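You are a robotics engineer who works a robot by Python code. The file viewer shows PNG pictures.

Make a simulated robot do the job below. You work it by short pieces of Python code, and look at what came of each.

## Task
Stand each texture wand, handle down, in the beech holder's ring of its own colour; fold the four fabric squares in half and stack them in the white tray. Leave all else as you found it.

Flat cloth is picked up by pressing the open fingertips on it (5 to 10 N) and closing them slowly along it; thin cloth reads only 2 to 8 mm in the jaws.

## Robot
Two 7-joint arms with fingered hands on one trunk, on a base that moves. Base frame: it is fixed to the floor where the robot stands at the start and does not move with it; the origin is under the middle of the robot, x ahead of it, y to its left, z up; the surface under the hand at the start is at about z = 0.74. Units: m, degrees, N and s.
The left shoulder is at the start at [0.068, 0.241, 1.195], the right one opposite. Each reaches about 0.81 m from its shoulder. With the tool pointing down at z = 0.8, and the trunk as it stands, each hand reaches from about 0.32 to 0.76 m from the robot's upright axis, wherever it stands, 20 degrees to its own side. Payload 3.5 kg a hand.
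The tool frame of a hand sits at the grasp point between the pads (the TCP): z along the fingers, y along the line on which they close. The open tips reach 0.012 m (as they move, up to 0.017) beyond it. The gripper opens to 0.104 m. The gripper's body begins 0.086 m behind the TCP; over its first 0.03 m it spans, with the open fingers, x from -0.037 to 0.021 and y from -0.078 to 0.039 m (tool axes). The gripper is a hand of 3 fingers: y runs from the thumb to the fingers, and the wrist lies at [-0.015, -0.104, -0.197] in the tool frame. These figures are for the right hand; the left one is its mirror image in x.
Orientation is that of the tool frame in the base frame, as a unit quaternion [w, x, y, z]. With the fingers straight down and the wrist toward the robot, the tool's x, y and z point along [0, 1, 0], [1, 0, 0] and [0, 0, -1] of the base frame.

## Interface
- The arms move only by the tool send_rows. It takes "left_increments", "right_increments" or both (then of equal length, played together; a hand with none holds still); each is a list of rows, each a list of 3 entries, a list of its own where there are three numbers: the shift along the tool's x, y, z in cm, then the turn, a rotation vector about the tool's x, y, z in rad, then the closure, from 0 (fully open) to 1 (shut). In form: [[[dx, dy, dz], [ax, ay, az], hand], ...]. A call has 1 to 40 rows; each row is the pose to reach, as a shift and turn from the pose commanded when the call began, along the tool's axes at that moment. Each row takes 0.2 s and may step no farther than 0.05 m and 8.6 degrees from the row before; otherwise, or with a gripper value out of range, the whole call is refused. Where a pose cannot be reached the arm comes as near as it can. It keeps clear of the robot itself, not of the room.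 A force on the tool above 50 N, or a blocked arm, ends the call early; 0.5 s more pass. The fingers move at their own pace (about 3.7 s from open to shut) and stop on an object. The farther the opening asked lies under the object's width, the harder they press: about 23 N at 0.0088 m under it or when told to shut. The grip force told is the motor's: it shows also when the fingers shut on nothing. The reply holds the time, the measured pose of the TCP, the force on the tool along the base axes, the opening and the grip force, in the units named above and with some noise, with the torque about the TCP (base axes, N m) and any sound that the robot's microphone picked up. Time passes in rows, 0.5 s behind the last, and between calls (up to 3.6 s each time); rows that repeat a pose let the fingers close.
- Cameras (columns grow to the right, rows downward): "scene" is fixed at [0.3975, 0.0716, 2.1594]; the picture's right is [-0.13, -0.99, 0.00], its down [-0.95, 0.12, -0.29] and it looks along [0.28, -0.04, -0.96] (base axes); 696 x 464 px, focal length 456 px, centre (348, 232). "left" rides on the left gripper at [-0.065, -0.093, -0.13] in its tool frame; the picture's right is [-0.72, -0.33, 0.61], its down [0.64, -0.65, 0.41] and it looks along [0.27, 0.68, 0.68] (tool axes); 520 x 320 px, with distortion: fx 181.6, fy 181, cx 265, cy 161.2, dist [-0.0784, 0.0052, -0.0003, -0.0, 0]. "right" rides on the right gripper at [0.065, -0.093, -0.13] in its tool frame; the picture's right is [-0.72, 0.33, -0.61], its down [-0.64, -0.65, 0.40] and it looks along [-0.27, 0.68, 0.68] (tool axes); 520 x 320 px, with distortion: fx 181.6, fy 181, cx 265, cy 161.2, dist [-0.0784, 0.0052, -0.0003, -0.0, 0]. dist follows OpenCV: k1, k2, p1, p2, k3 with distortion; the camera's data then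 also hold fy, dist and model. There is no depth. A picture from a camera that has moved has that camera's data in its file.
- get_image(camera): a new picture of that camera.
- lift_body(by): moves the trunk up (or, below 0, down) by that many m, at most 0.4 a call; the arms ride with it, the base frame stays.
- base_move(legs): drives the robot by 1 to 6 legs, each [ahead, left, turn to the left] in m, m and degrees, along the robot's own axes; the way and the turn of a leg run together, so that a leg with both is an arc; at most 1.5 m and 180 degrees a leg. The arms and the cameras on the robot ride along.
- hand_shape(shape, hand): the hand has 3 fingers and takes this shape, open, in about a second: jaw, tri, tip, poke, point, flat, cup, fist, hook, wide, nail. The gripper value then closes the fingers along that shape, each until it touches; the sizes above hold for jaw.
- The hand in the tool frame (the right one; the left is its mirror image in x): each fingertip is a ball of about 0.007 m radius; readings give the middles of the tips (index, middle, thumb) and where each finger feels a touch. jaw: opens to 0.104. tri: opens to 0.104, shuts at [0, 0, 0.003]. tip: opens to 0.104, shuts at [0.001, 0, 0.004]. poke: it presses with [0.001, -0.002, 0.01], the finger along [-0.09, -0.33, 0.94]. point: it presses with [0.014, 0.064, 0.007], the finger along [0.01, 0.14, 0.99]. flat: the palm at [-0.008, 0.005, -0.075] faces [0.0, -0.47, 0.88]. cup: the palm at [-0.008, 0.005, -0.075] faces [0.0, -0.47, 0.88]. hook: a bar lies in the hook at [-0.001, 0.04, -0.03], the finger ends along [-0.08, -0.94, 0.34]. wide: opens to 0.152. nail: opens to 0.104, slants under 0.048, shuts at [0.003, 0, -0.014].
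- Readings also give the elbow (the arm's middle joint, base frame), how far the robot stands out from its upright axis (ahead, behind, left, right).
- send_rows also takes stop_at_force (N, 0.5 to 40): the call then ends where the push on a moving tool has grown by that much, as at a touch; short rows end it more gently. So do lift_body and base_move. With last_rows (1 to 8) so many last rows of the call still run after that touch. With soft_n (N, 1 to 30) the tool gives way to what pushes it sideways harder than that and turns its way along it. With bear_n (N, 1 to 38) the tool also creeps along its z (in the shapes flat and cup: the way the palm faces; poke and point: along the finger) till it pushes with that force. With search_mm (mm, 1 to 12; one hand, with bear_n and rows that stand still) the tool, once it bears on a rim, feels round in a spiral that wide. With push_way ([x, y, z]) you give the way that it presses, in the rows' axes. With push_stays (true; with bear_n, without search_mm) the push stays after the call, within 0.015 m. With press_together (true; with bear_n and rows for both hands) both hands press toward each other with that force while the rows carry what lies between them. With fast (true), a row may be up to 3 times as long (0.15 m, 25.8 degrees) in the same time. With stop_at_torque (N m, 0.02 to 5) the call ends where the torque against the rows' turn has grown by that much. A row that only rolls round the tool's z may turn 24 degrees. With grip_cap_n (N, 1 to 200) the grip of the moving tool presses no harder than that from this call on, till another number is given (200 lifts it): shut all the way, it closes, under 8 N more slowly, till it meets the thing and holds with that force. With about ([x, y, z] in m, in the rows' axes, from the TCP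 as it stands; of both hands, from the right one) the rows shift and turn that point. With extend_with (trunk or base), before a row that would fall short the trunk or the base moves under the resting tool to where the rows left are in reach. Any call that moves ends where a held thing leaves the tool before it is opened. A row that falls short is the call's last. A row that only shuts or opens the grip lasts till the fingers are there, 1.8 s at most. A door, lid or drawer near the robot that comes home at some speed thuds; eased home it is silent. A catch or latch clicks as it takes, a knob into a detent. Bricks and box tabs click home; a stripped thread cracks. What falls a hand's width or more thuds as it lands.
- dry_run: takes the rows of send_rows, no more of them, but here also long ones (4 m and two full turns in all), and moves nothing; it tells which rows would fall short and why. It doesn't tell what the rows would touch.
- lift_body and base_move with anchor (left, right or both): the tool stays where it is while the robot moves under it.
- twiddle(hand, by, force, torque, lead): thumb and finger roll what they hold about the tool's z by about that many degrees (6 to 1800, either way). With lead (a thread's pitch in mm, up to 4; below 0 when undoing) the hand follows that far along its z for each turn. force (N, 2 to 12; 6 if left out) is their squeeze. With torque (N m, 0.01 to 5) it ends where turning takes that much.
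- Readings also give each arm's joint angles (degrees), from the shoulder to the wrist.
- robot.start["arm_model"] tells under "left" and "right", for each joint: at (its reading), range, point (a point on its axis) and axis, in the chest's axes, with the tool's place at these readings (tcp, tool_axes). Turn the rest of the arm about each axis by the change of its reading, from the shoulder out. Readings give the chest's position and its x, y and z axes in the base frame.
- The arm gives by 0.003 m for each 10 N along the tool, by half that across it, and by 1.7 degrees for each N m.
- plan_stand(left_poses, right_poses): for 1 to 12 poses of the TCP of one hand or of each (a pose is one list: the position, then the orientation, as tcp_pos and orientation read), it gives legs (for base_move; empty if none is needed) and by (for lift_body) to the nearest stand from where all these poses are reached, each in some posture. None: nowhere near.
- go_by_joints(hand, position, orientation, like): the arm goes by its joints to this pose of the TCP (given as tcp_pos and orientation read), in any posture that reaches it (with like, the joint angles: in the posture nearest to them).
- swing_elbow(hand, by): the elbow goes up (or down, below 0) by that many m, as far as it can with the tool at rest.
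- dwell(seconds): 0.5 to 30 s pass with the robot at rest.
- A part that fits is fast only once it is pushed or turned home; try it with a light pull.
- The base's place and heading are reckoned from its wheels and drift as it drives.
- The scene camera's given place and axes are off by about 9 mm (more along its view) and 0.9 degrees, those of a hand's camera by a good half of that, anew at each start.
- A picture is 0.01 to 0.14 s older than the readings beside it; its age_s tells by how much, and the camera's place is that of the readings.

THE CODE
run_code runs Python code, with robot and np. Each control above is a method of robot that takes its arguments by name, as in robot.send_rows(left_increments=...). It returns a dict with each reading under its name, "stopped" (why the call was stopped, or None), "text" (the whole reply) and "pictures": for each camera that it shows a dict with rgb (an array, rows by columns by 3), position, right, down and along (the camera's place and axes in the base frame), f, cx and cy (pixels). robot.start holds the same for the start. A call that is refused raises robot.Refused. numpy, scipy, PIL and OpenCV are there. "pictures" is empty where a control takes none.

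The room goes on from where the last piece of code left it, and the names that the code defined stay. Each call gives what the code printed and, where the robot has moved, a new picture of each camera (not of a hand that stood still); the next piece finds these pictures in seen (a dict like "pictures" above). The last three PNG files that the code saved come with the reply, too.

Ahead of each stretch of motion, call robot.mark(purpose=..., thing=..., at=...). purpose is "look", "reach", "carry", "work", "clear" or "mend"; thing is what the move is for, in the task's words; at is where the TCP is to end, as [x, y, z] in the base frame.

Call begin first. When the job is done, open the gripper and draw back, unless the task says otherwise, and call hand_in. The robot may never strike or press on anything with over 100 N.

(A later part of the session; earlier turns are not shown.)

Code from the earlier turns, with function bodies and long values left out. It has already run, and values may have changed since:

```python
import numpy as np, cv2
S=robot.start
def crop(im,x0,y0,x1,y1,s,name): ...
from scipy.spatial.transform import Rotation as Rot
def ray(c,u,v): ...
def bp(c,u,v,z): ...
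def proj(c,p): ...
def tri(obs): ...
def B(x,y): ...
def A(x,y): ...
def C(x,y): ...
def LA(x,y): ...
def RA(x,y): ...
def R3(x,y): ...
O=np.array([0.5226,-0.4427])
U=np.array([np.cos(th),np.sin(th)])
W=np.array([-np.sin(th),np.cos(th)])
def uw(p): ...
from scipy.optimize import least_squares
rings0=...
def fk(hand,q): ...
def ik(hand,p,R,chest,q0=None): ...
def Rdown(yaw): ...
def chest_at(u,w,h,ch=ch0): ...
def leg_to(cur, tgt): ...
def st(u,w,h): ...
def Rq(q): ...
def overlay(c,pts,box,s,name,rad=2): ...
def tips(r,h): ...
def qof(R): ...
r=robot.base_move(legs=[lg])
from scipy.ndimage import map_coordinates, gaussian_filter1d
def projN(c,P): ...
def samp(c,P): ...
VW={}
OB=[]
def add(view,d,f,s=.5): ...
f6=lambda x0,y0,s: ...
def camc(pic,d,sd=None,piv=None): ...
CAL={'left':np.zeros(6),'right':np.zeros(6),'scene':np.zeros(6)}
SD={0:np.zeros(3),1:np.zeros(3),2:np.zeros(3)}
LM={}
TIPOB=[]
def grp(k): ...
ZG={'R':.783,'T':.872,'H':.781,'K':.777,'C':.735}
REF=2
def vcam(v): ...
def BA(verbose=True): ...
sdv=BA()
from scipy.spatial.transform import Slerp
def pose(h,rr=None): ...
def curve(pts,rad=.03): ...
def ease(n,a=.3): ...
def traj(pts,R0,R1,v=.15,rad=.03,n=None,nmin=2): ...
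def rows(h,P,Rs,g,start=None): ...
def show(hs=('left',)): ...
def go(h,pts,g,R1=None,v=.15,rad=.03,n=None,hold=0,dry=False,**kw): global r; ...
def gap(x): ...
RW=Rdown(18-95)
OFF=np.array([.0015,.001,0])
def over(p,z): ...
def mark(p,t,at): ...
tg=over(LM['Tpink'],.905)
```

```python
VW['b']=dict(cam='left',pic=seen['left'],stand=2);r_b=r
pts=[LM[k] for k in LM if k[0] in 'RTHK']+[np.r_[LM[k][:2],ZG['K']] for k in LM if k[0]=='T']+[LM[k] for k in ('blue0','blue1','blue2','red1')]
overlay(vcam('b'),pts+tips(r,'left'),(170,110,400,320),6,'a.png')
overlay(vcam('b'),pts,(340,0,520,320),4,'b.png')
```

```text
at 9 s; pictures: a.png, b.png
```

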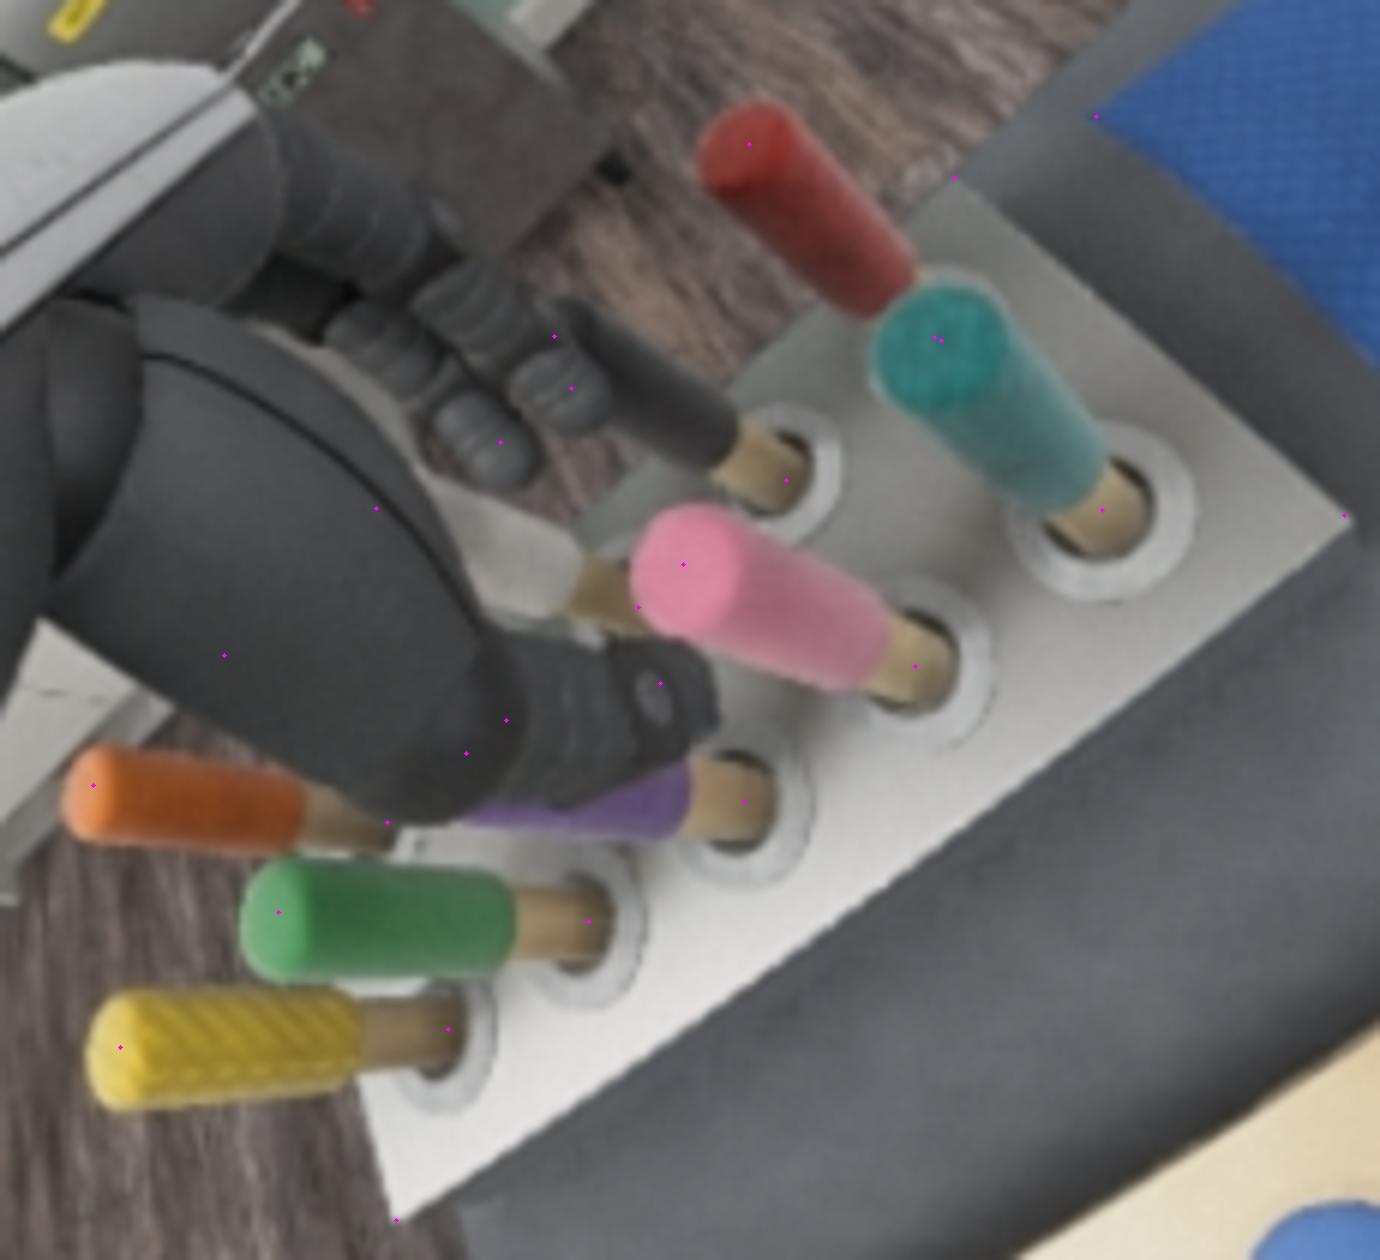

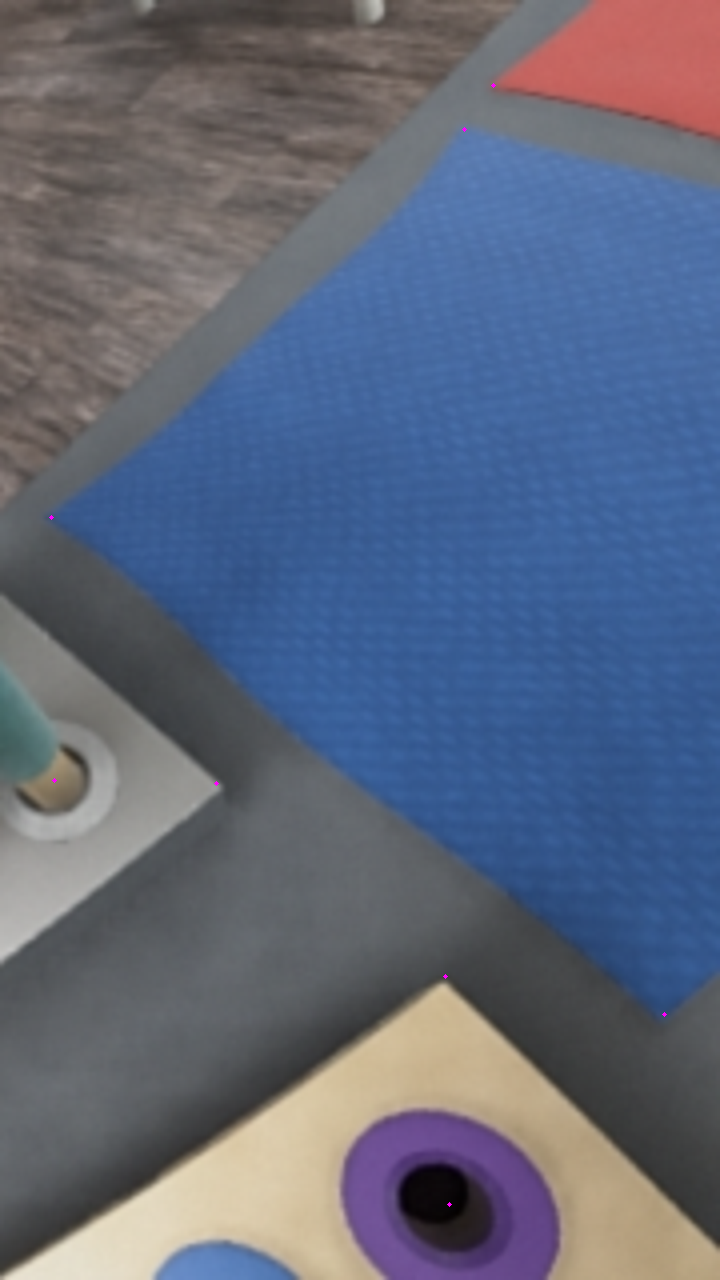

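```python
add('b',{'Tpink':(686,570),'Tteal':(941,347),'Tred':(748,147),'Tgreen':(277,917),'Tyellow':(118,1050),'Torange':(90,793),'K3':(1354,521),'K2':(953,175),'K0':(398,1221),'blue1':(1095,119)},f6(170,110,6),.4)
add('b',{'red1':(492,89),'blue2':(466,127),'H2':(444,981),'blue0':(666,1020),'Rpurple':(451,1203)},f6(340,0,4),.5)
tp=tips(r_b,'left');ff=f6(170,110,6)
TIPOB+= [('left',VW['b']['pic'],tp[0],*ff(570,392),1.2),('left',VW['b']['pic'],tp[1],*ff(496,448),1.2)]
sdv=BA()
for k in sorted(LM):
    if k[0] in 'RT': print(k,LM[k],uw(LM[k]),np.round(sdv[k]*1000,1))
def circ(p,R,n=24): return [np.array(p)+R*np.array([np.cos(a),np.sin(a),0]) for a in np.linspace(0,2*np.pi,n,endpoint=False)]
p=LM['Tpink'];p2=LM['Tteal']
pts=[]
for p in (LM['Tpink'],LM['Tteal'],LM['Tgreen']):
    pts+=circ(p-[0,0,.002],.011)+circ(p-[0,0,.068],.011)+circ(np.r_[p[:2],ZG['K']],.009)
overlay(vcam('b'),pts,(200,140,380,290),7,'a.png')
overlay(vcam('b'),circ(LM['Rpurple'],.02)+circ(LM['Rpurple'],.012)+circ(LM['Rpurple']-[0,0,.003],.0095)+circ(LM['Rpurple']-[0,0,.04],.0095),(410,265,500,320),12,'b.png')
```

```text
left [ 2.1 -0.3  0.1] [-0.07 -0.   -0.19] +- [0.9 0.9 2.1] [0.07 0.08 0.09]
right [ 0.9 -1.1 -0.1] [ 0.1   0.29 -0.14] +- [1.4 1.3 1.9] [0.1  0.1  0.09]
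scene [-1.  -5.5 -4. ] [-0.63  0.22  0.86] +- [8.1 8.  3.3] [0.3  0.31 0.11]
{0: array([-0.0072, -0.0049,  0.0061]), 1: array([-0.0032,  0.0001,  0.0094]), 2: array([0., 0., 0.])} {'R': np.float64(0.7851), 'T': np.float64(0.8757), 'H': np.float64(0.7834), 'K': np.float64(0.7718), 'C': np.float64(0.7368)}
sl rms 0.38 [('blue0', [-1.2, -0.3]), ('Tteal', [-1.2, 0.2])]
sr rms 0.37 []
dl rms 0.31 []
dr rms 0.32 []
al rms 0.27 []
ar rms 0.35 []
sc rms 0.26 []
b rms 0.23 []
Rblack [1.2385 0.0696 0.7851] [0.8392 0.266 ] [1.6 1.4 1.7]
Rblue [1.075  0.0177 0.7851] [0.6676 0.2672] [1.4 1.4 1.7]
Rgreen [1.1842 0.0523 0.7851] [0.7821 0.2663] [1.8 1.7 1.7]
Rorange [1.1096 0.096  0.7851] [0.7247 0.3309] [1.7 1.6 1.7]
Rpink [1.2187 0.1308 0.7851] [0.8392 0.3304] [1.5 1.4 1.7]
Rpurple [1.02   0.0004 0.7851] [0.61   0.2677] [1.2 1.4 1.7]
Rred [1.1646 0.1137 0.7851] [0.7825 0.3308] [1.4 1.4 1.7]
Rteal [1.1295 0.0351 0.7851] [0.7248 0.2669] [1.7 1.7 1.7]
Rwhite [1.0013 0.0622 0.7851] [0.6112 0.3323] [1.3 1.4 1.7]
Ryellow [1.0551 0.0794 0.7851] [0.6678 0.332 ] [1.3 1.4 1.7]
Tblack [ 1.1369 -0.1775  0.8757] [0.6662 0.0624] [2.3 2.2 1.8]
Tblue [ 1.2473 -0.144   0.8757] [0.7815 0.0602] [2.4 2.2 1.8]
Tgreen [ 1.2277 -0.0826  0.8757] [0.7819 0.1246] [1.8 1.4 1.8]
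Torange [ 1.3017 -0.1261  0.8757] [0.8388 0.0604] [2.1 1.5 1.8]
Tpink [ 1.1184 -0.1164  0.8757] [0.6674 0.1262] [1.4 1.4 1.8]
Tpurple [ 1.173  -0.0995  0.8757] [0.7246 0.1254] [2.3 2.1 1.8]
Tred [ 1.0822 -0.1952  0.8757] [0.6087 0.0625] [1.4 1.7 1.8]
Tteal [ 1.0631 -0.1337  0.8757] [0.6096 0.1269] [1.3 1.5 1.8]
Twhite [ 1.1928 -0.1606  0.8757] [0.7246 0.0612] [2.4 2.2 1.8]
Tyellow [ 1.2823 -0.0652  0.8758] [0.8392 0.1243] [2.  1.3 1.8]
at 9 s; pictures: a.png, b.png
```

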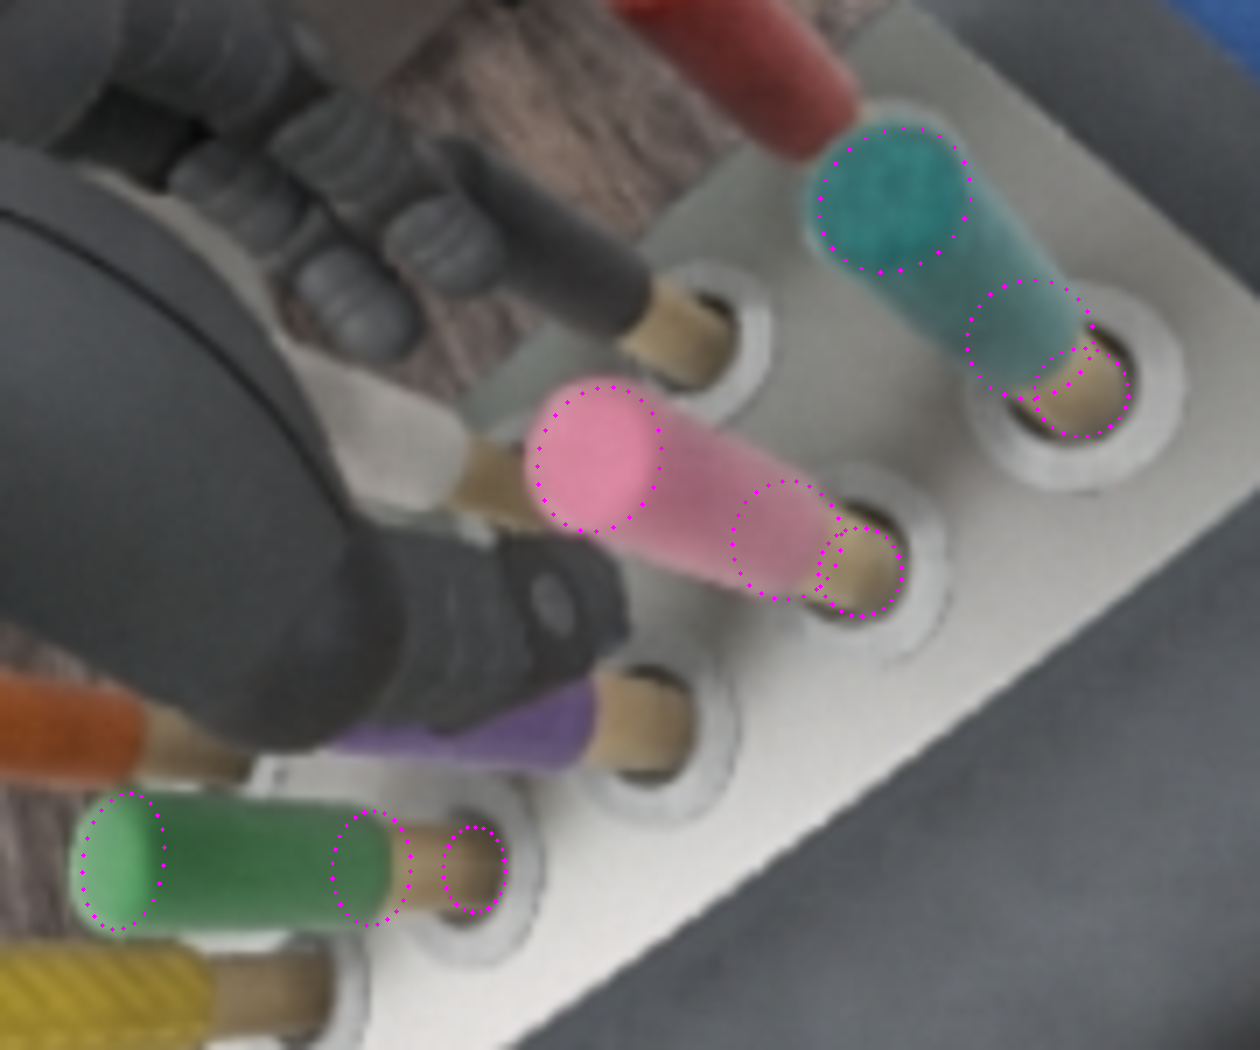

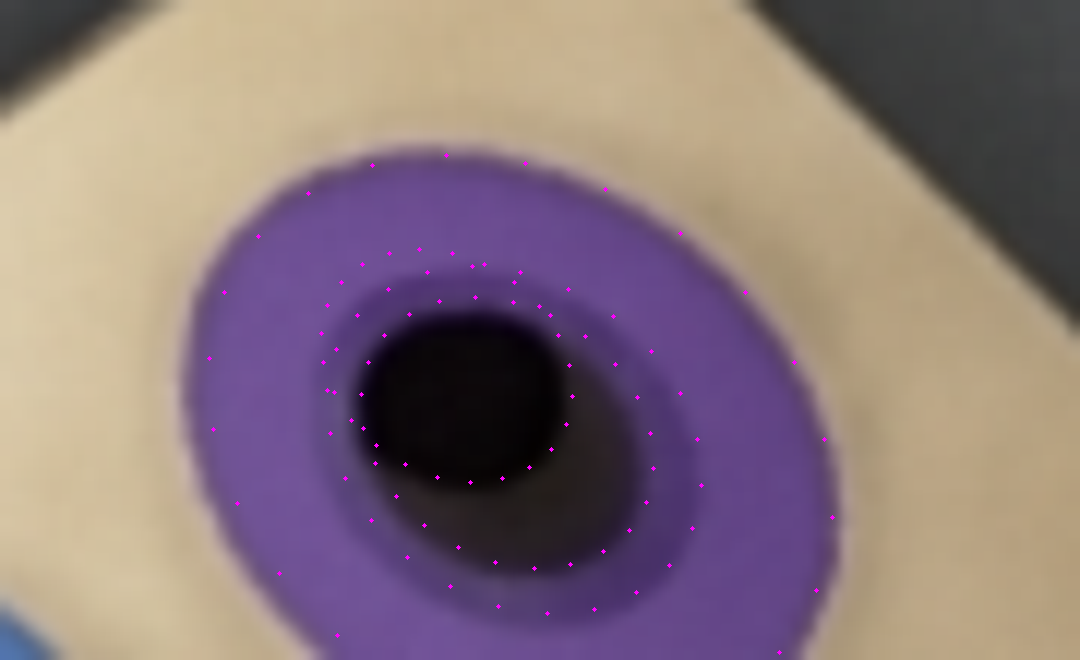

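```python
ZGR=.859
tg=over(LM['Tpink'],ZGR)
p0,R0=pose('left')
P,Rs=traj([p0,tg],R0,RW,n=4)
rw=rows('left',P+[tg]*2,Rs+[RW]*2,[gap(.04)]*5+[1.0])
r=robot.send_rows(left_increments=rw,grip_cap_n=12)
print(r['text'],tg)
crop(seen['left']['rgb'] if 'left' not in r['pictures'] else r['pictures']['left']['rgb'],200,120,380,290,6,'a.png')
```

```text
time_s: 11.9
left_tcp_pos: [1.1168, -0.1161, 0.859]
left_orientation: [0.0, 0.993, 0.114, 0.0]
left_contact_force: [0.8, -0.5, 1.0]
left_mean force: [0.86, -0.59, 1.02]
left_moment: [0.07, 0.12, -0.05]
left_finger_gap: 0.0146
left_gripper_force: 8.9
left_shape: jaw
left_fingertips: [[-0.0075, 0.0134, 0.005], [0.011, 0.0133, 0.0047], [0.0003, -0.0187, 0.0029]]
left_touch: [[-0.0044, 0.0085, 0.005], [0.008, 0.0082, 0.0042], [0.0002, -0.0131, 0.0027]]
left_joint angles: [63.2, 29.4, -54.5, 69.9, 34.5, -63.7, 38.5]
left_elbow: [1.185, 0.258, 1.053]
right_tcp_pos: [0.6832, 0.0215, 0.8741]
right_orientation: [-0.002, 0.997, 0.078, 0.0]
right_contact_force: [0.2, -0.3, -0.1]
right_mean force: [0.49, 0.01, 0.19]
right_moment: [0.05, 0.03, 0.0]
right_finger_gap: 0.1036
right_gripper_force: 0.1
right_shape: jaw
right_fingertips: [[0.0056, 0.0573, 0.0036], [-0.0111, 0.0595, 0.0043], [-0.0011, -0.059, 0.0018]]
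right_joint angles: [22.7, 18.4, -26.0, 125.4, 5.8, -97.7, 31.9]
right_elbow: [0.48, 0.283, 0.921]
left joints allow a turn about the tool's z of: [60.0, -70.0]
trunk travel left (down, up): [-0.291, 0.463]
robot x, y, heading: [0.7722, 0.5003, -81.0]
stands out: [0.72, 0.24, 0.44, 0.39]
chest position: [0.781, 0.4525, 1.1974]
chest axes: [[0.1554, -0.9787, -0.1343], [0.9876, 0.1568, 0.0], [0.021, -0.1326, 0.9909]] [ 1.1167 -0.1158  0.859 ]
at 12 s; pictures: scene, left, a.png
```

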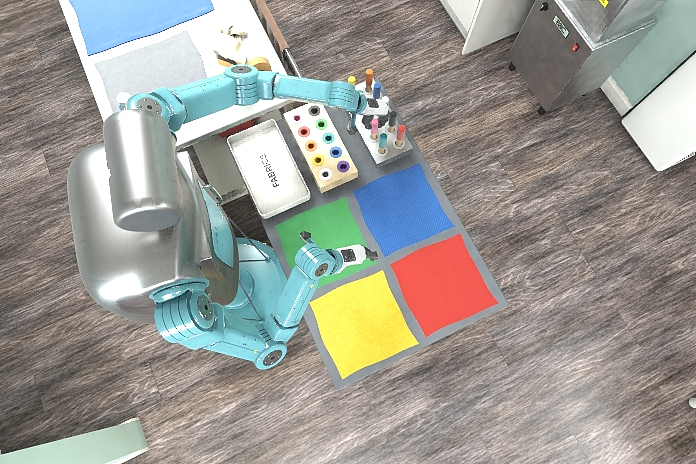

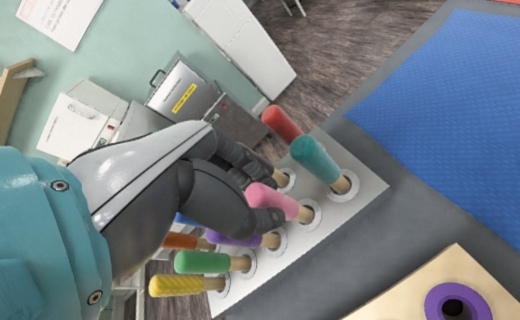

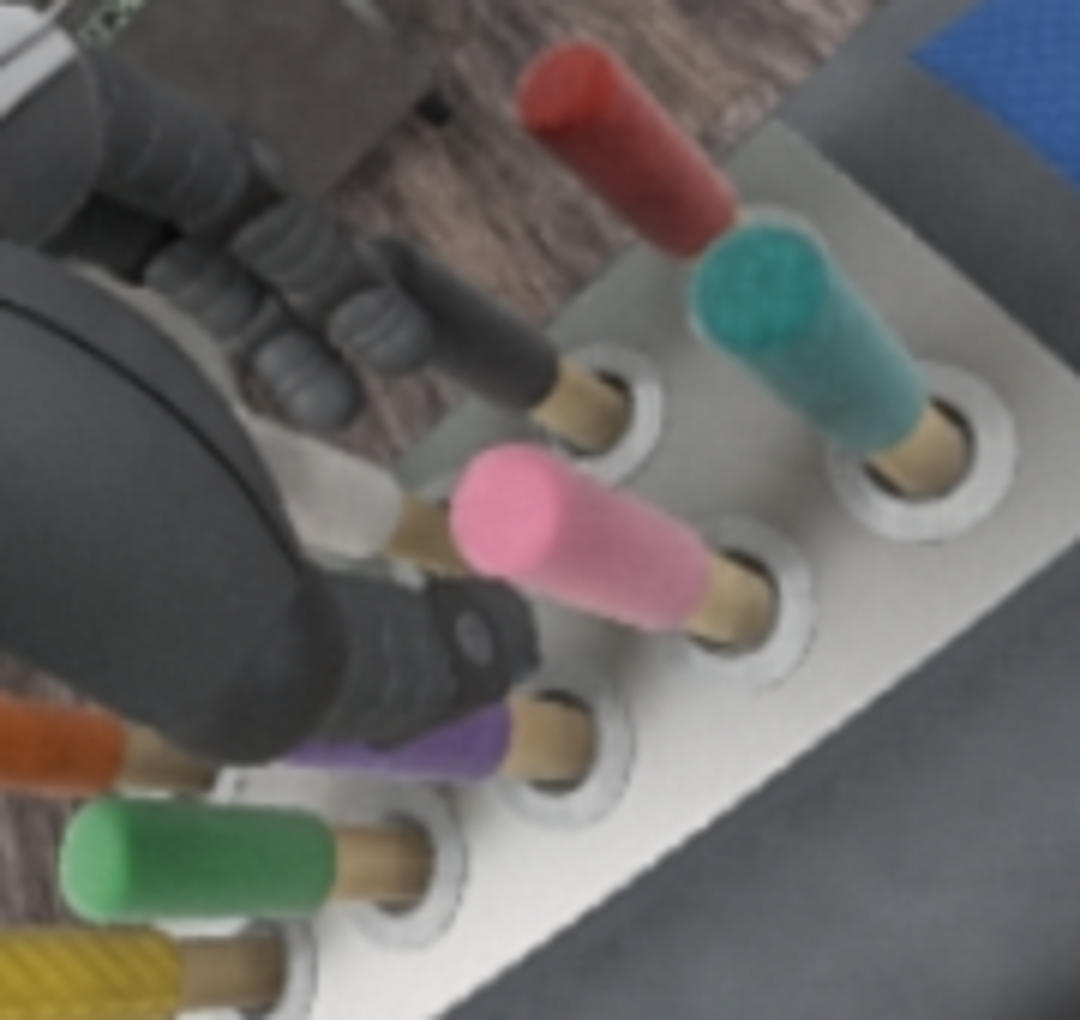

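```python
VW['c']=dict(cam='left',pic=seen['left'],stand=2);r_c=r
def xy(u,w,z): return np.r_[O+u*U+w*W,z]
OFF=np.array([.0016,-.001,0])
p0,_=pose('left');ZC=.93
tg=over(LM['Rpink'],.921)
mark('carry','pink texture wand',over(LM['Rpink'],.868))
go('left',[np.r_[p0[:2],ZC],np.r_[tg[:2],ZC]*.3+.7*np.r_[p0[:2],ZC]+np.r_[W*.012,0],np.r_[tg[:2],ZC]+np.r_[-U*.01-W*.012,0],tg],1.0,RW,v=.17,rad=[.025,.05,.02])
show();print(tg,r['left_touch'])
```

```text
left [1.2174, 0.1299, 0.9197] uw [0.8377 0.3299] [0.0, 0.994, 0.113, 0.0] F [0.6, -0.6, 0.1] gap 0.0154 gf 12.4 q [36.1, 87.4, -43.7, 127.1, 48.2, -54.8, 56.2] elbow [1.324, 0.484, 1.174]
t 14.9 stopped None {'left_touch': [[-0.0042, 0.0094, 0.0035], [0.0076, 0.0083, 0.0034], [-0.0006, -0.0132, 0.0031]], "left joints allow a turn about the tool's z of": [210.0, -120.0]}
[1.2173 0.1295 0.921 ] [[-0.0042, 0.0094, 0.0035], [0.0076, 0.0083, 0.0034], [-0.0006, -0.0132, 0.0031]]
at 15 s; pictures: scene, left
```

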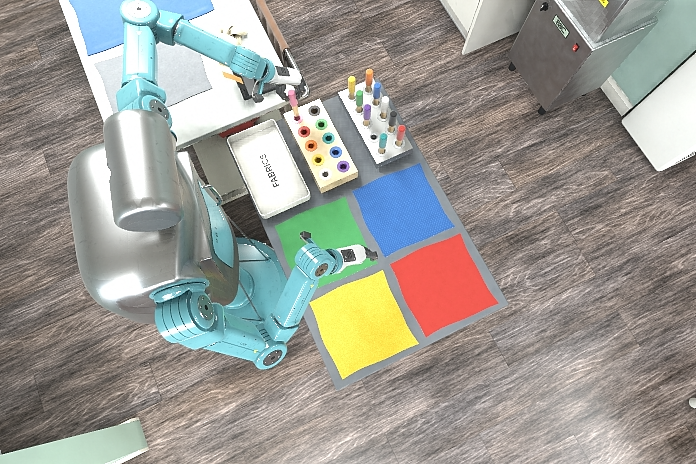

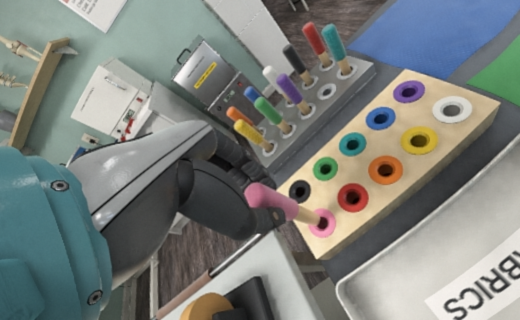

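```python
VW['e']=dict(cam='left',pic=seen['left'],stand=2);r_e=r
def ringfit(c,p,R=.0205,dr=.004,n=48):
    p=np.array(p,float)
    for it in range(2):
        a=np.linspace(0,2*np.pi,n,endpoint=False);rr=np.linspace(R-dr,R+dr,41)
        D=np.c_[np.cos(a),np.sin(a),0*a]
        I=samp(c,(p+D[:,None,:]*rr[None,:,None]).reshape(-1,3)).reshape(n,41,3)
        g=np.linalg.norm(gaussian_filter1d(I,2,axis=1,order=1),axis=2)
        j=g[:,3:-3].argmax(1)+3;E=[]
        for i in range(n):
            w_=np.clip(g[i]-.6*g[i,j[i]],0,None)*(abs(np.arange(41)-j[i])<9);E.append(p[:2]+D[i,:2]*(w_@rr/w_.sum()))
        E=np.array(E)
        s=least_squares(lambda x:(np.linalg.norm(E-x[:2],axis=1)-x[2])*1000,[*p[:2],R],loss='cauchy',f_scale=.3,x_scale=.001)
        p[:2]=s.x[:2]
    return p,s.x[2],np.median(abs(s.fun))
for v,ks in (('e',list(rings0)),('al',['purple','blue','yellow','red','pink','black','white']),('b',['purple']),('c',['purple'])):
    c=vcam(v)
    for k in ks:
        p,R_,e=ringfit(c,LM['R'+k]);print(v,k,np.round((p-LM['R'+k])[:2]*1000,1),round(R_*1000,1),round(e,2))
        if e<.3 and v in('e','al'):
            OB[:]=[o for o in OB if not(o[0]==v and o[1]=='R'+k)];OB.append((v,'R'+k,*proj(c,p),.2))
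pts=[LM[k] for k in LM if k[0] in 'RTHK']
overlay(vcam('e'),pts,(200,10,520,280),4,'a.png')
def wandpts(rr,ax,zs=((-.015,.012),(.045,.012),(.12,.009))):
    p,R=pose('left',rr);o=[]
    for z,rad in zs: o+=[p+R@(np.array([ax[0],ax[1],z])+q) for q in circ([0,0,0],rad)]
    return o
overlay(vcam('e'),wandpts(r,OFF)+circ(LM['Rpink'],.0205),(235,165,345,250),11,'b.png')
overlay(vcam('c'),wandpts(r_c,OFF),(235,165,345,250),11,'c.png')
```

```text
e pink [ 0.6 -0.3] 21.4 0.21
e red [ 0.1 -0.4] 21.0 0.14
e orange [0.7 0.1] 21.2 0.13
e yellow [ 0.6 -0.3] 21.4 0.3
e white [-0.8 -1.3] 21.1 0.11
e black [ 0.3 -0.5] 21.0 0.18
e green [ 0.  -0.3] 21.2 0.22
e teal [ 0.1 -0.4] 21.2 0.27
e blue [ 0.1 -0.2] 21.2 0.22
e purple [ 0.5 -0.1] 21.4 0.25
al purple [ 0.7 -0.1] 21.0 0.15
al blue [ 0.5 -0.1] 21.0 0.26
al yellow [1.  0.1] 21.6 0.2
al red [ 0.3 -0.3] 21.1 0.26
al pink [ 0.6 -0.4] 21.6 0.47
al black [ 0.3 -0.3] 20.9 0.25
al white [ 0.6 -1.2] 21.4 0.18
b purple [1.  0.4] 21.1 0.12
c purple [0.8 1. ] 21.2 0.13
at 15 s; pictures: a.png, b.png, c.png
```

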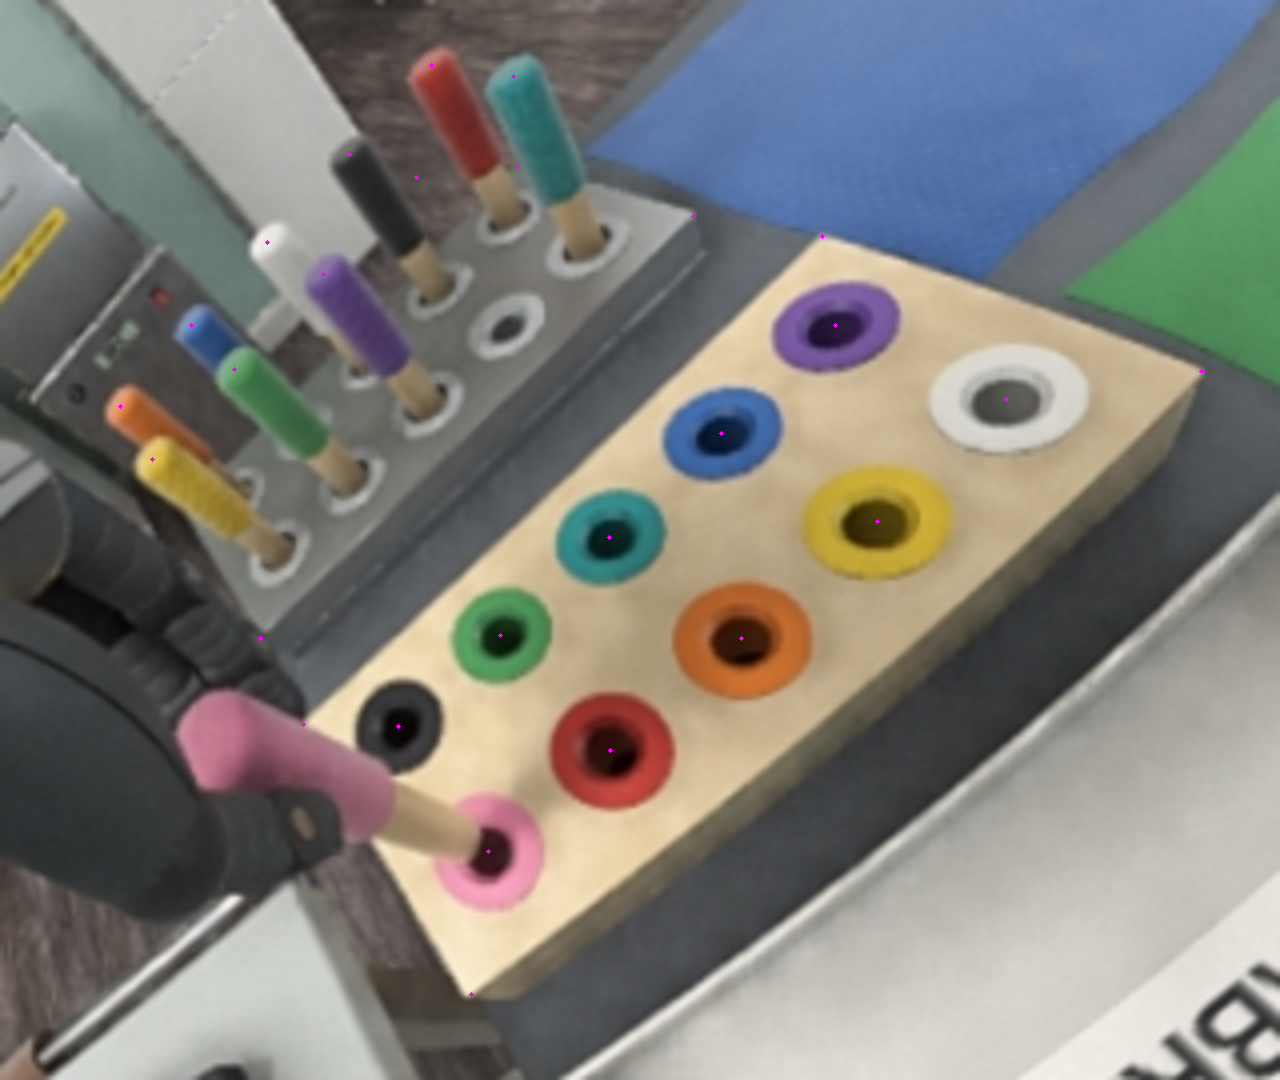

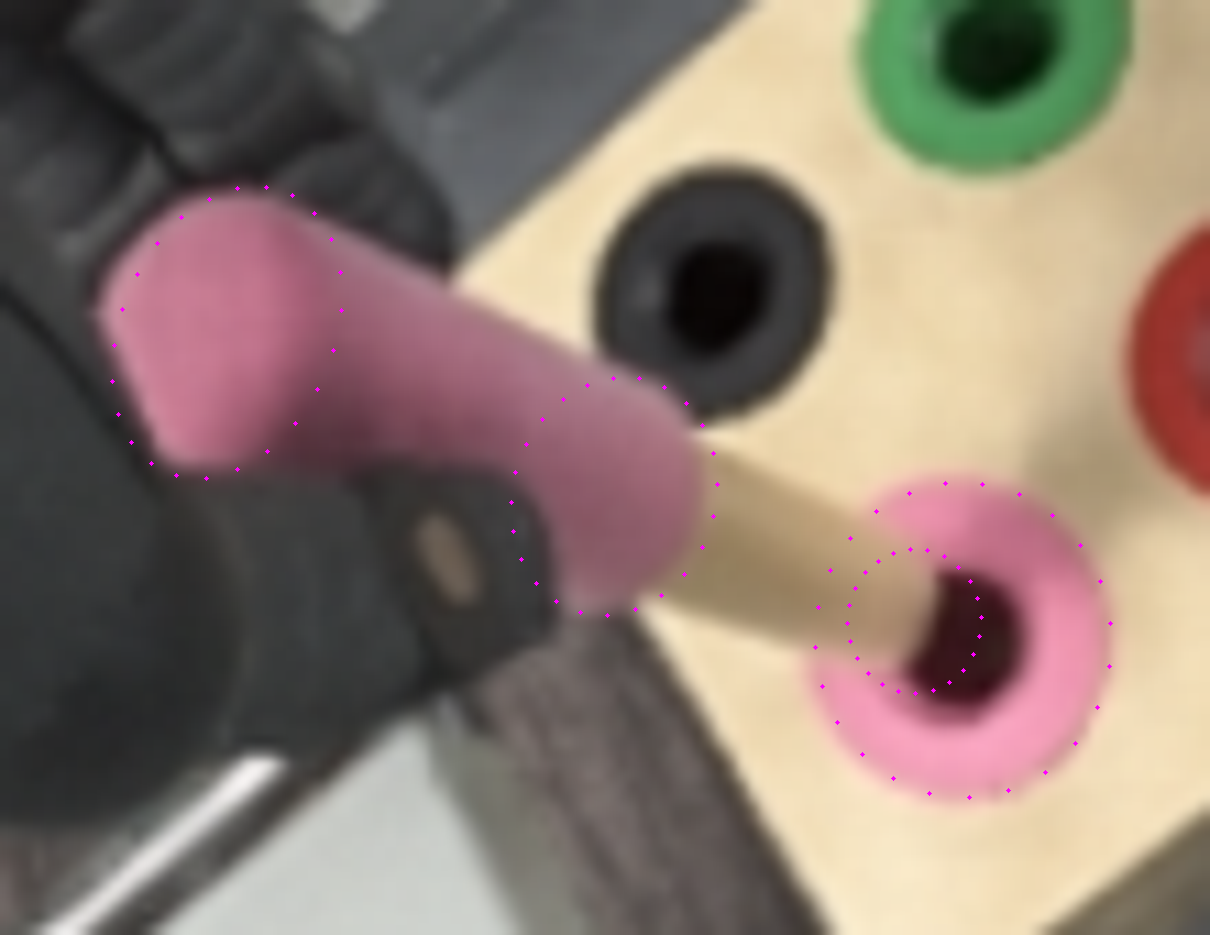

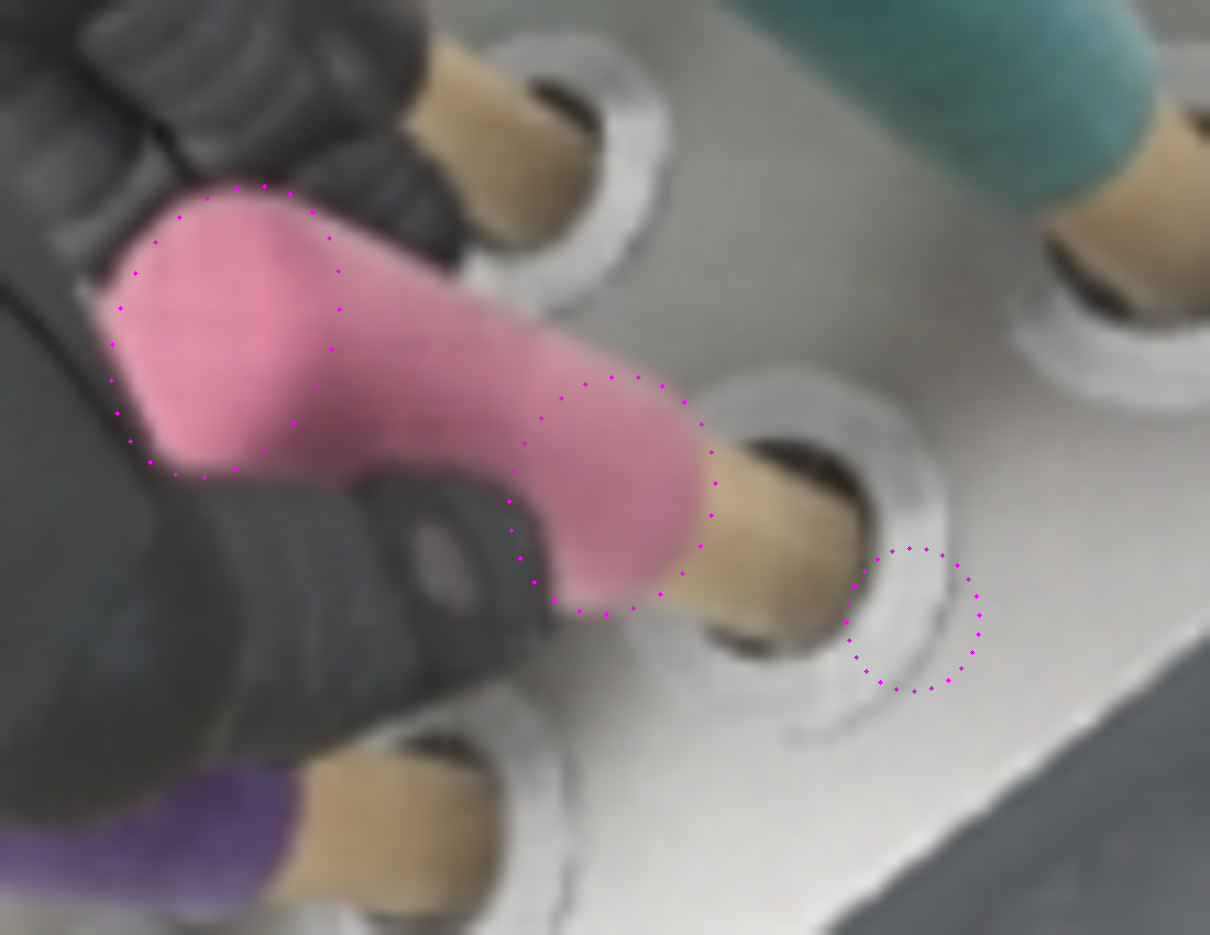

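```python
add('e',{'Tred':(436,66),'Tteal':(516,76),'Tblack':(352,154),'Twhite':(270,240),'Tpurple':(326,273),'Tblue':(193,324),'Tgreen':(237,368),'Torange':(122,404),'Tyellow':(154,457),'K3':(695,212),'H2':(824,237),'H3':(1203,370),'H0':(471,996),'green1':(1064,294),'blue1':(583,155)},f6(200,10,4),.5)
for v in 'bc':
    c=vcam(v);p,_,_=ringfit(c,LM['Rpurple']);OB[:]=[o for o in OB if not(o[0]==v and o[1]=='Rpurple')];OB.append((v,'Rpurple',*proj(c,p),.3))
sdv=BA()
for k in sorted(LM):
    if k[0] in 'RT': print(k,LM[k],uw(LM[k]))
c=vcam('e');p,R=pose('left',r_e)
d=R.T@ray(c,*f6(235,165,11)(880,600));o=R.T@(c['position']-p)
for z in (.1,.105,.11,.115,.12): print(z,o+d*(z-o[2])/d[2])
print('hole in tool frame at grasp',pose('left',r_c)[1].T@(LM['Tpink']-pose('left',r_c)[0]))
pts=[]
for ax,z,rad in (((.0016,-.0014),-.016,.012),((.0016,-.0005),.043,.012),((.0016,.001),.11,.008)): pts+=[p+R@(np.array([*ax,z])+q) for q in circ([0,0,0],rad)]
overlay(c,pts,(235,165,345,250),11,'b.png')
```

```text
left [ 2.4 -0.2 -0.4] [-0.09 -0.09 -0.21] +- [0.9 0.9 2. ] [0.05 0.06 0.04]
right [ 0.9 -1.4 -0.5] [ 0.15  0.24 -0.14] +- [1.4 1.2 1.7] [0.09 0.1  0.08]
scene [ 2.7 -7.1 -1.7] [-0.66  0.06  0.88] +- [7.3 7.3 2.9] [0.28 0.28 0.07]
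{0: array([-0.0055, -0.005 ,  0.0056]), 1: array([-0.0022, -0.0001,  0.0089]), 2: array([0., 0., 0.])} {'R': np.float64(0.7861), 'T': np.float64(0.8765), 'H': np.float64(0.7842), 'K': np.float64(0.7733), 'C': np.float64(0.7377)}
sl rms 0.37 []
sr rms 0.38 []
dl rms 0.3 []
dr rms 0.33 []
al rms 0.27 []
ar rms 0.36 []
sc rms 0.27 []
b rms 0.2 []
c rms 0.34 []
e rms 0.23 []
Rblack [1.2386 0.0698 0.786 ] [0.8393 0.2662]
Rblue [1.0753 0.0183 0.786 ] [0.6681 0.2676]
Rgreen [1.1841 0.0526 0.7861] [0.7822 0.2667]
Rorange [1.1104 0.0966 0.786 ] [0.7256 0.3313]
Rpink [1.2189 0.1311 0.786 ] [0.8396 0.3305]
Rpurple [1.0208 0.0012 0.786 ] [0.611  0.2682]
Rred [1.1646 0.1138 0.786 ] [0.7826 0.3309]
Rteal [1.1296 0.0354 0.7861] [0.725  0.2671]
Rwhite [1.0013 0.0617 0.7863] [0.6111 0.3318]
Ryellow [1.056  0.0798 0.786 ] [0.6687 0.3321]
Tblack [ 1.1361 -0.176   0.8764] [0.6659 0.064 ]
Tblue [ 1.2465 -0.1432  0.8765] [0.781  0.0611]
Tgreen [ 1.2269 -0.082   0.8765] [0.7813 0.1254]
Torange [ 1.3007 -0.1253  0.8765] [0.8381 0.0614]
Tpink [ 1.118  -0.1159  0.8765] [0.6673 0.1269]
Tpurple [ 1.1719 -0.0987  0.8764] [0.7238 0.1265]
Tred [ 1.0818 -0.1942  0.8764] [0.6087 0.0636]
Tteal [ 1.0629 -0.1329  0.8764] [0.6095 0.1277]
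Twhite [ 1.1915 -0.1597  0.8765] [0.7236 0.0624]
Tyellow [ 1.2813 -0.0646  0.8766] [0.8384 0.1251]
0.1 [-0.0015 -0.0044  0.1   ]
0.105 [-0.0001 -0.0024  0.105 ]
0.11 [ 0.0013 -0.0005  0.11  ]
0.115 [0.0028 0.0015 0.115 ]
0.12 [0.0042 0.0034 0.12  ]
hole in tool frame at grasp [ 0.0012  0.     -0.0175]
at 15 s; pictures: b.png
```

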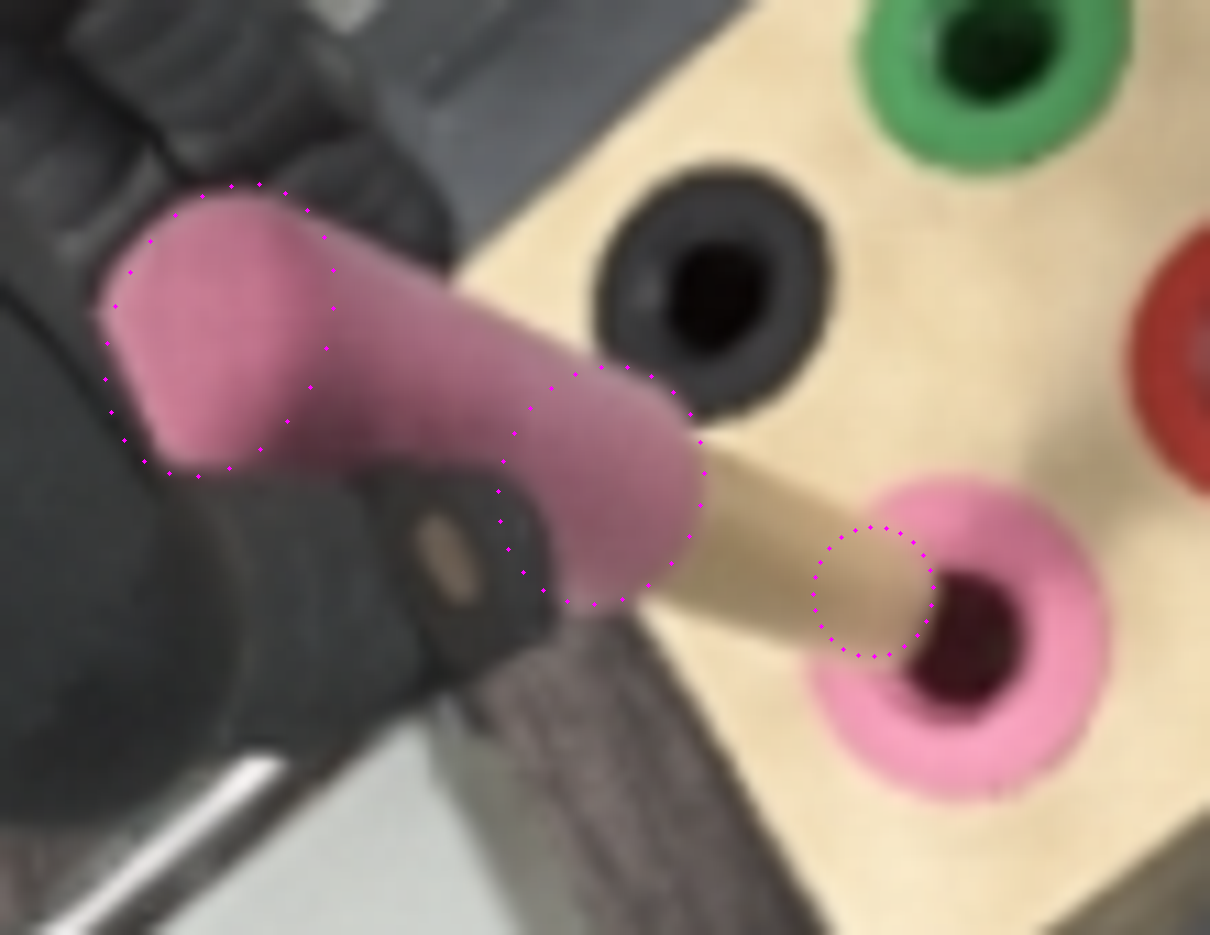

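```python
OFF=np.array([.0014,-.0008,0])
p0,R0=pose('left');t=over(LM['Rpink'],0)
zs=np.arange(.912,.8475,-.008);P=[np.r_[t[:2],z] for z in zs]
r=robot.send_rows(left_increments=rows('left',P,[RW]*len(P),1.0),stop_at_force=4)
show();print(t)
```

```text
left [1.2177, 0.1296, 0.8584] uw [0.8379 0.3295] [0.002, 0.994, 0.113, -0.001] F [-0.4, -1.0, 1.0] gap 0.0154 gf 12.5 q [30.2, 82.3, -47.6, 122.2, 36.8, -49.5, 60.2] elbow [1.321, 0.476, 1.145]
t 18.3 stopped stopped in row 9 (left hand): the force on the tool changed by as much as was asked; the commanded pose now lies on the row's line, as far along as the tool got {'left_touch': [[-0.0044, 0.0088, 0.0046], [0.0079, 0.0083, 0.0031], [0.0014, -0.0128, 0.0024]], "left joints allow a turn about the tool's z of": [20.0, -120.0], 'stopped in row 9 (left hand)': "the force on the tool changed by as much as was asked; the commanded pose now lies on the row's line, as far along as the tool got"}
[1.2177 0.13   0.    ]
at 18 s; pictures: scene, left
```

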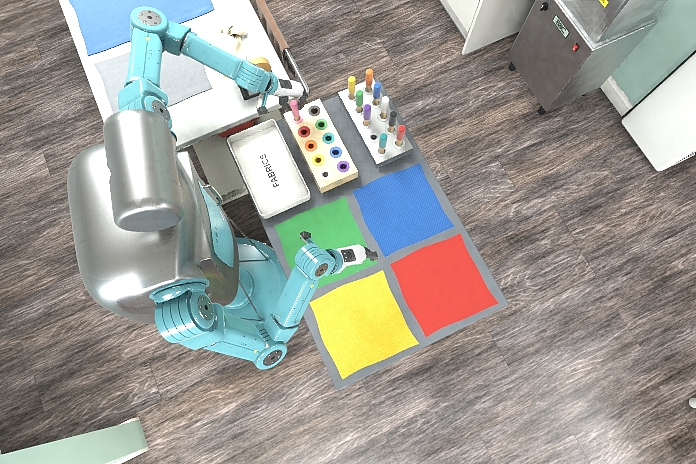

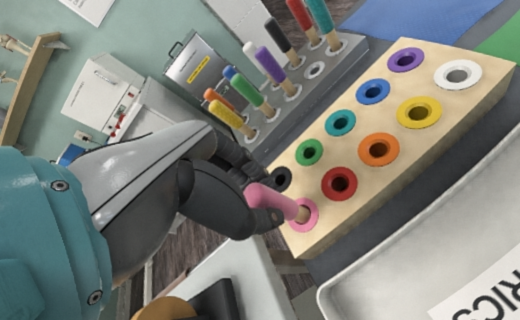

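```python
ZH=.915;G=gap(.041)
def release_to(k_old,k):
    global r
    p0,R0=pose('left')
    mark('clear',k_old+' texture wand',np.r_[p0[:2],ZH])
    r=robot.send_rows(left_increments=[[[0,0,0],[0,0,0],G]])
    assert r['left_finger_gap']>.035,r['text']
    p0,R0=pose('left');tg=over(LM['T'+k],ZGR)
    mark('reach',k+' texture wand',tg)
    P,Rs=traj([p0,np.r_[p0[:2],ZH+.005],np.r_[tg[:2],ZH+.005],tg],R0,RW,v=.17,rad=.028)
    r=robot.send_rows(left_increments=rows('left',P+[tg]*2,Rs+[RW]*2,[G]*(len(P)+1)+[1.0]),grip_cap_n=12)
    show();print('aim',tg)
def held():
    t=np.array(r.get('left_touch',[]),dtype=object)
    return r['left_gripper_force']>5 and .011<r['left_finger_gap']<.022
def carry(k,via,rad=None):
    p0,_=pose('left');tg=over(LM['R'+k],.905);zc=.925
    mark('carry',k+' texture wand',over(LM['R'+k],.858))
    pts=[np.r_[p0[:2],zc]]+[over(xy(*q,0),zc) for q in via]+[np.r_[tg[:2],zc],tg]
    go('left',pts,1.0,RW,v=.17,rad=[.028]+[.05]*len(via)+[.016],hold=1)
    show();print('aim',tg)
    c=camc(robot.get_image(camera='left')['pictures']['left'],CAL['left']);p,R=pose('left');pts=[]
    for z,rad in ((-.016,.012),(.043,.012),(.11,.008)): pts+=[p+R@(np.array([*OFF[:2],z])+q) for q in circ([0,0,0],rad)]
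    overlay(c,pts+circ(LM['R'+k],.0212),(235,165,345,250),9,'w.png')
    return c
def insert(k,d=(0,0,0)):
    global r
    t=over(LM['R'+k],0)+d;P=[np.r_[t[:2],z] for z in np.arange(.898,.8475,-.008)]
    r=robot.send_rows(left_increments=rows('left',P,[RW]*len(P),1.0),stop_at_force=4)
    print('insert',k,r['left_tcp_pos'],t,r['left_contact_force'],r.get('left_touch'),bool(r['stopped']))
    return r['left_tcp_pos'][2]<.864
release_to('pink','yellow')
```

```text
left [1.2799, -0.0659, 0.8587] uw [0.8367 0.1243] [0.0, 0.994, 0.113, 0.002] F [0.4, 0.0, 0.1] gap 0.0155 gf 8.1 q [57.5, 45.2, -44.2, 66.5, 49.5, -55.8, 16.4] elbow [1.249, 0.318, 1.063]
t 24.3 stopped None {'left_mean force': [0.42, 0.0, 0.23], 'left_touch': [[-0.0038, 0.0102, 0.0041], [0.0065, 0.0077, 0.0038], [-0.0006, -0.0119, 0.0028]], 'right_mean force': [0.45, 0.24, 0.05], "left joints allow a turn about the tool's z of": [40.0, -80.0]}
aim [ 1.2801 -0.0657  0.859 ]
at 24 s; pictures: scene, left
```

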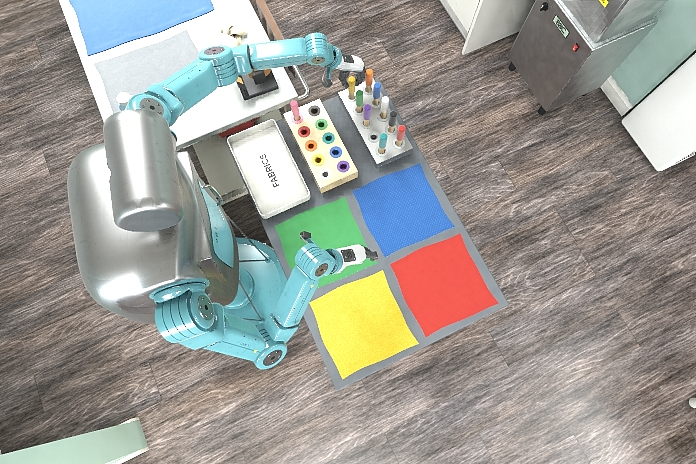

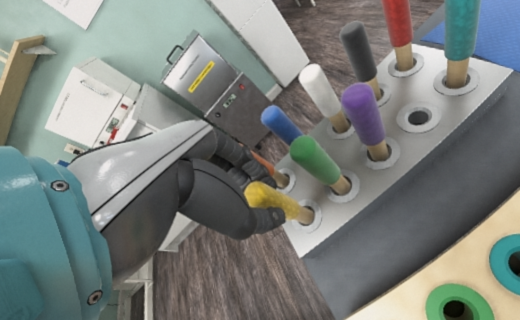

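```python
c=carry('yellow',[(.815,.18)])
```

```text
left [1.0546, 0.0791, 0.9062] uw [0.6672 0.3319] [0.0, 0.994, 0.113, -0.003] F [0.4, -1.0, -0.4] gap 0.017 gf 8.6 q [47.4, 49.8, -51.7, 129.3, 29.7, -90.0, 64.5] elbow [1.258, 0.357, 1.042]
t 27.5 stopped None {'left_touch': [[-0.0042, 0.0102, 0.0039], [0.0074, 0.0084, 0.0029], [0.0003, -0.0124, 0.0039]], "left joints allow a turn about the tool's z of": [230.0, -30.0]}
aim [1.0548 0.0787 0.905 ]
at 28 s; pictures: scene, left, w.png
```

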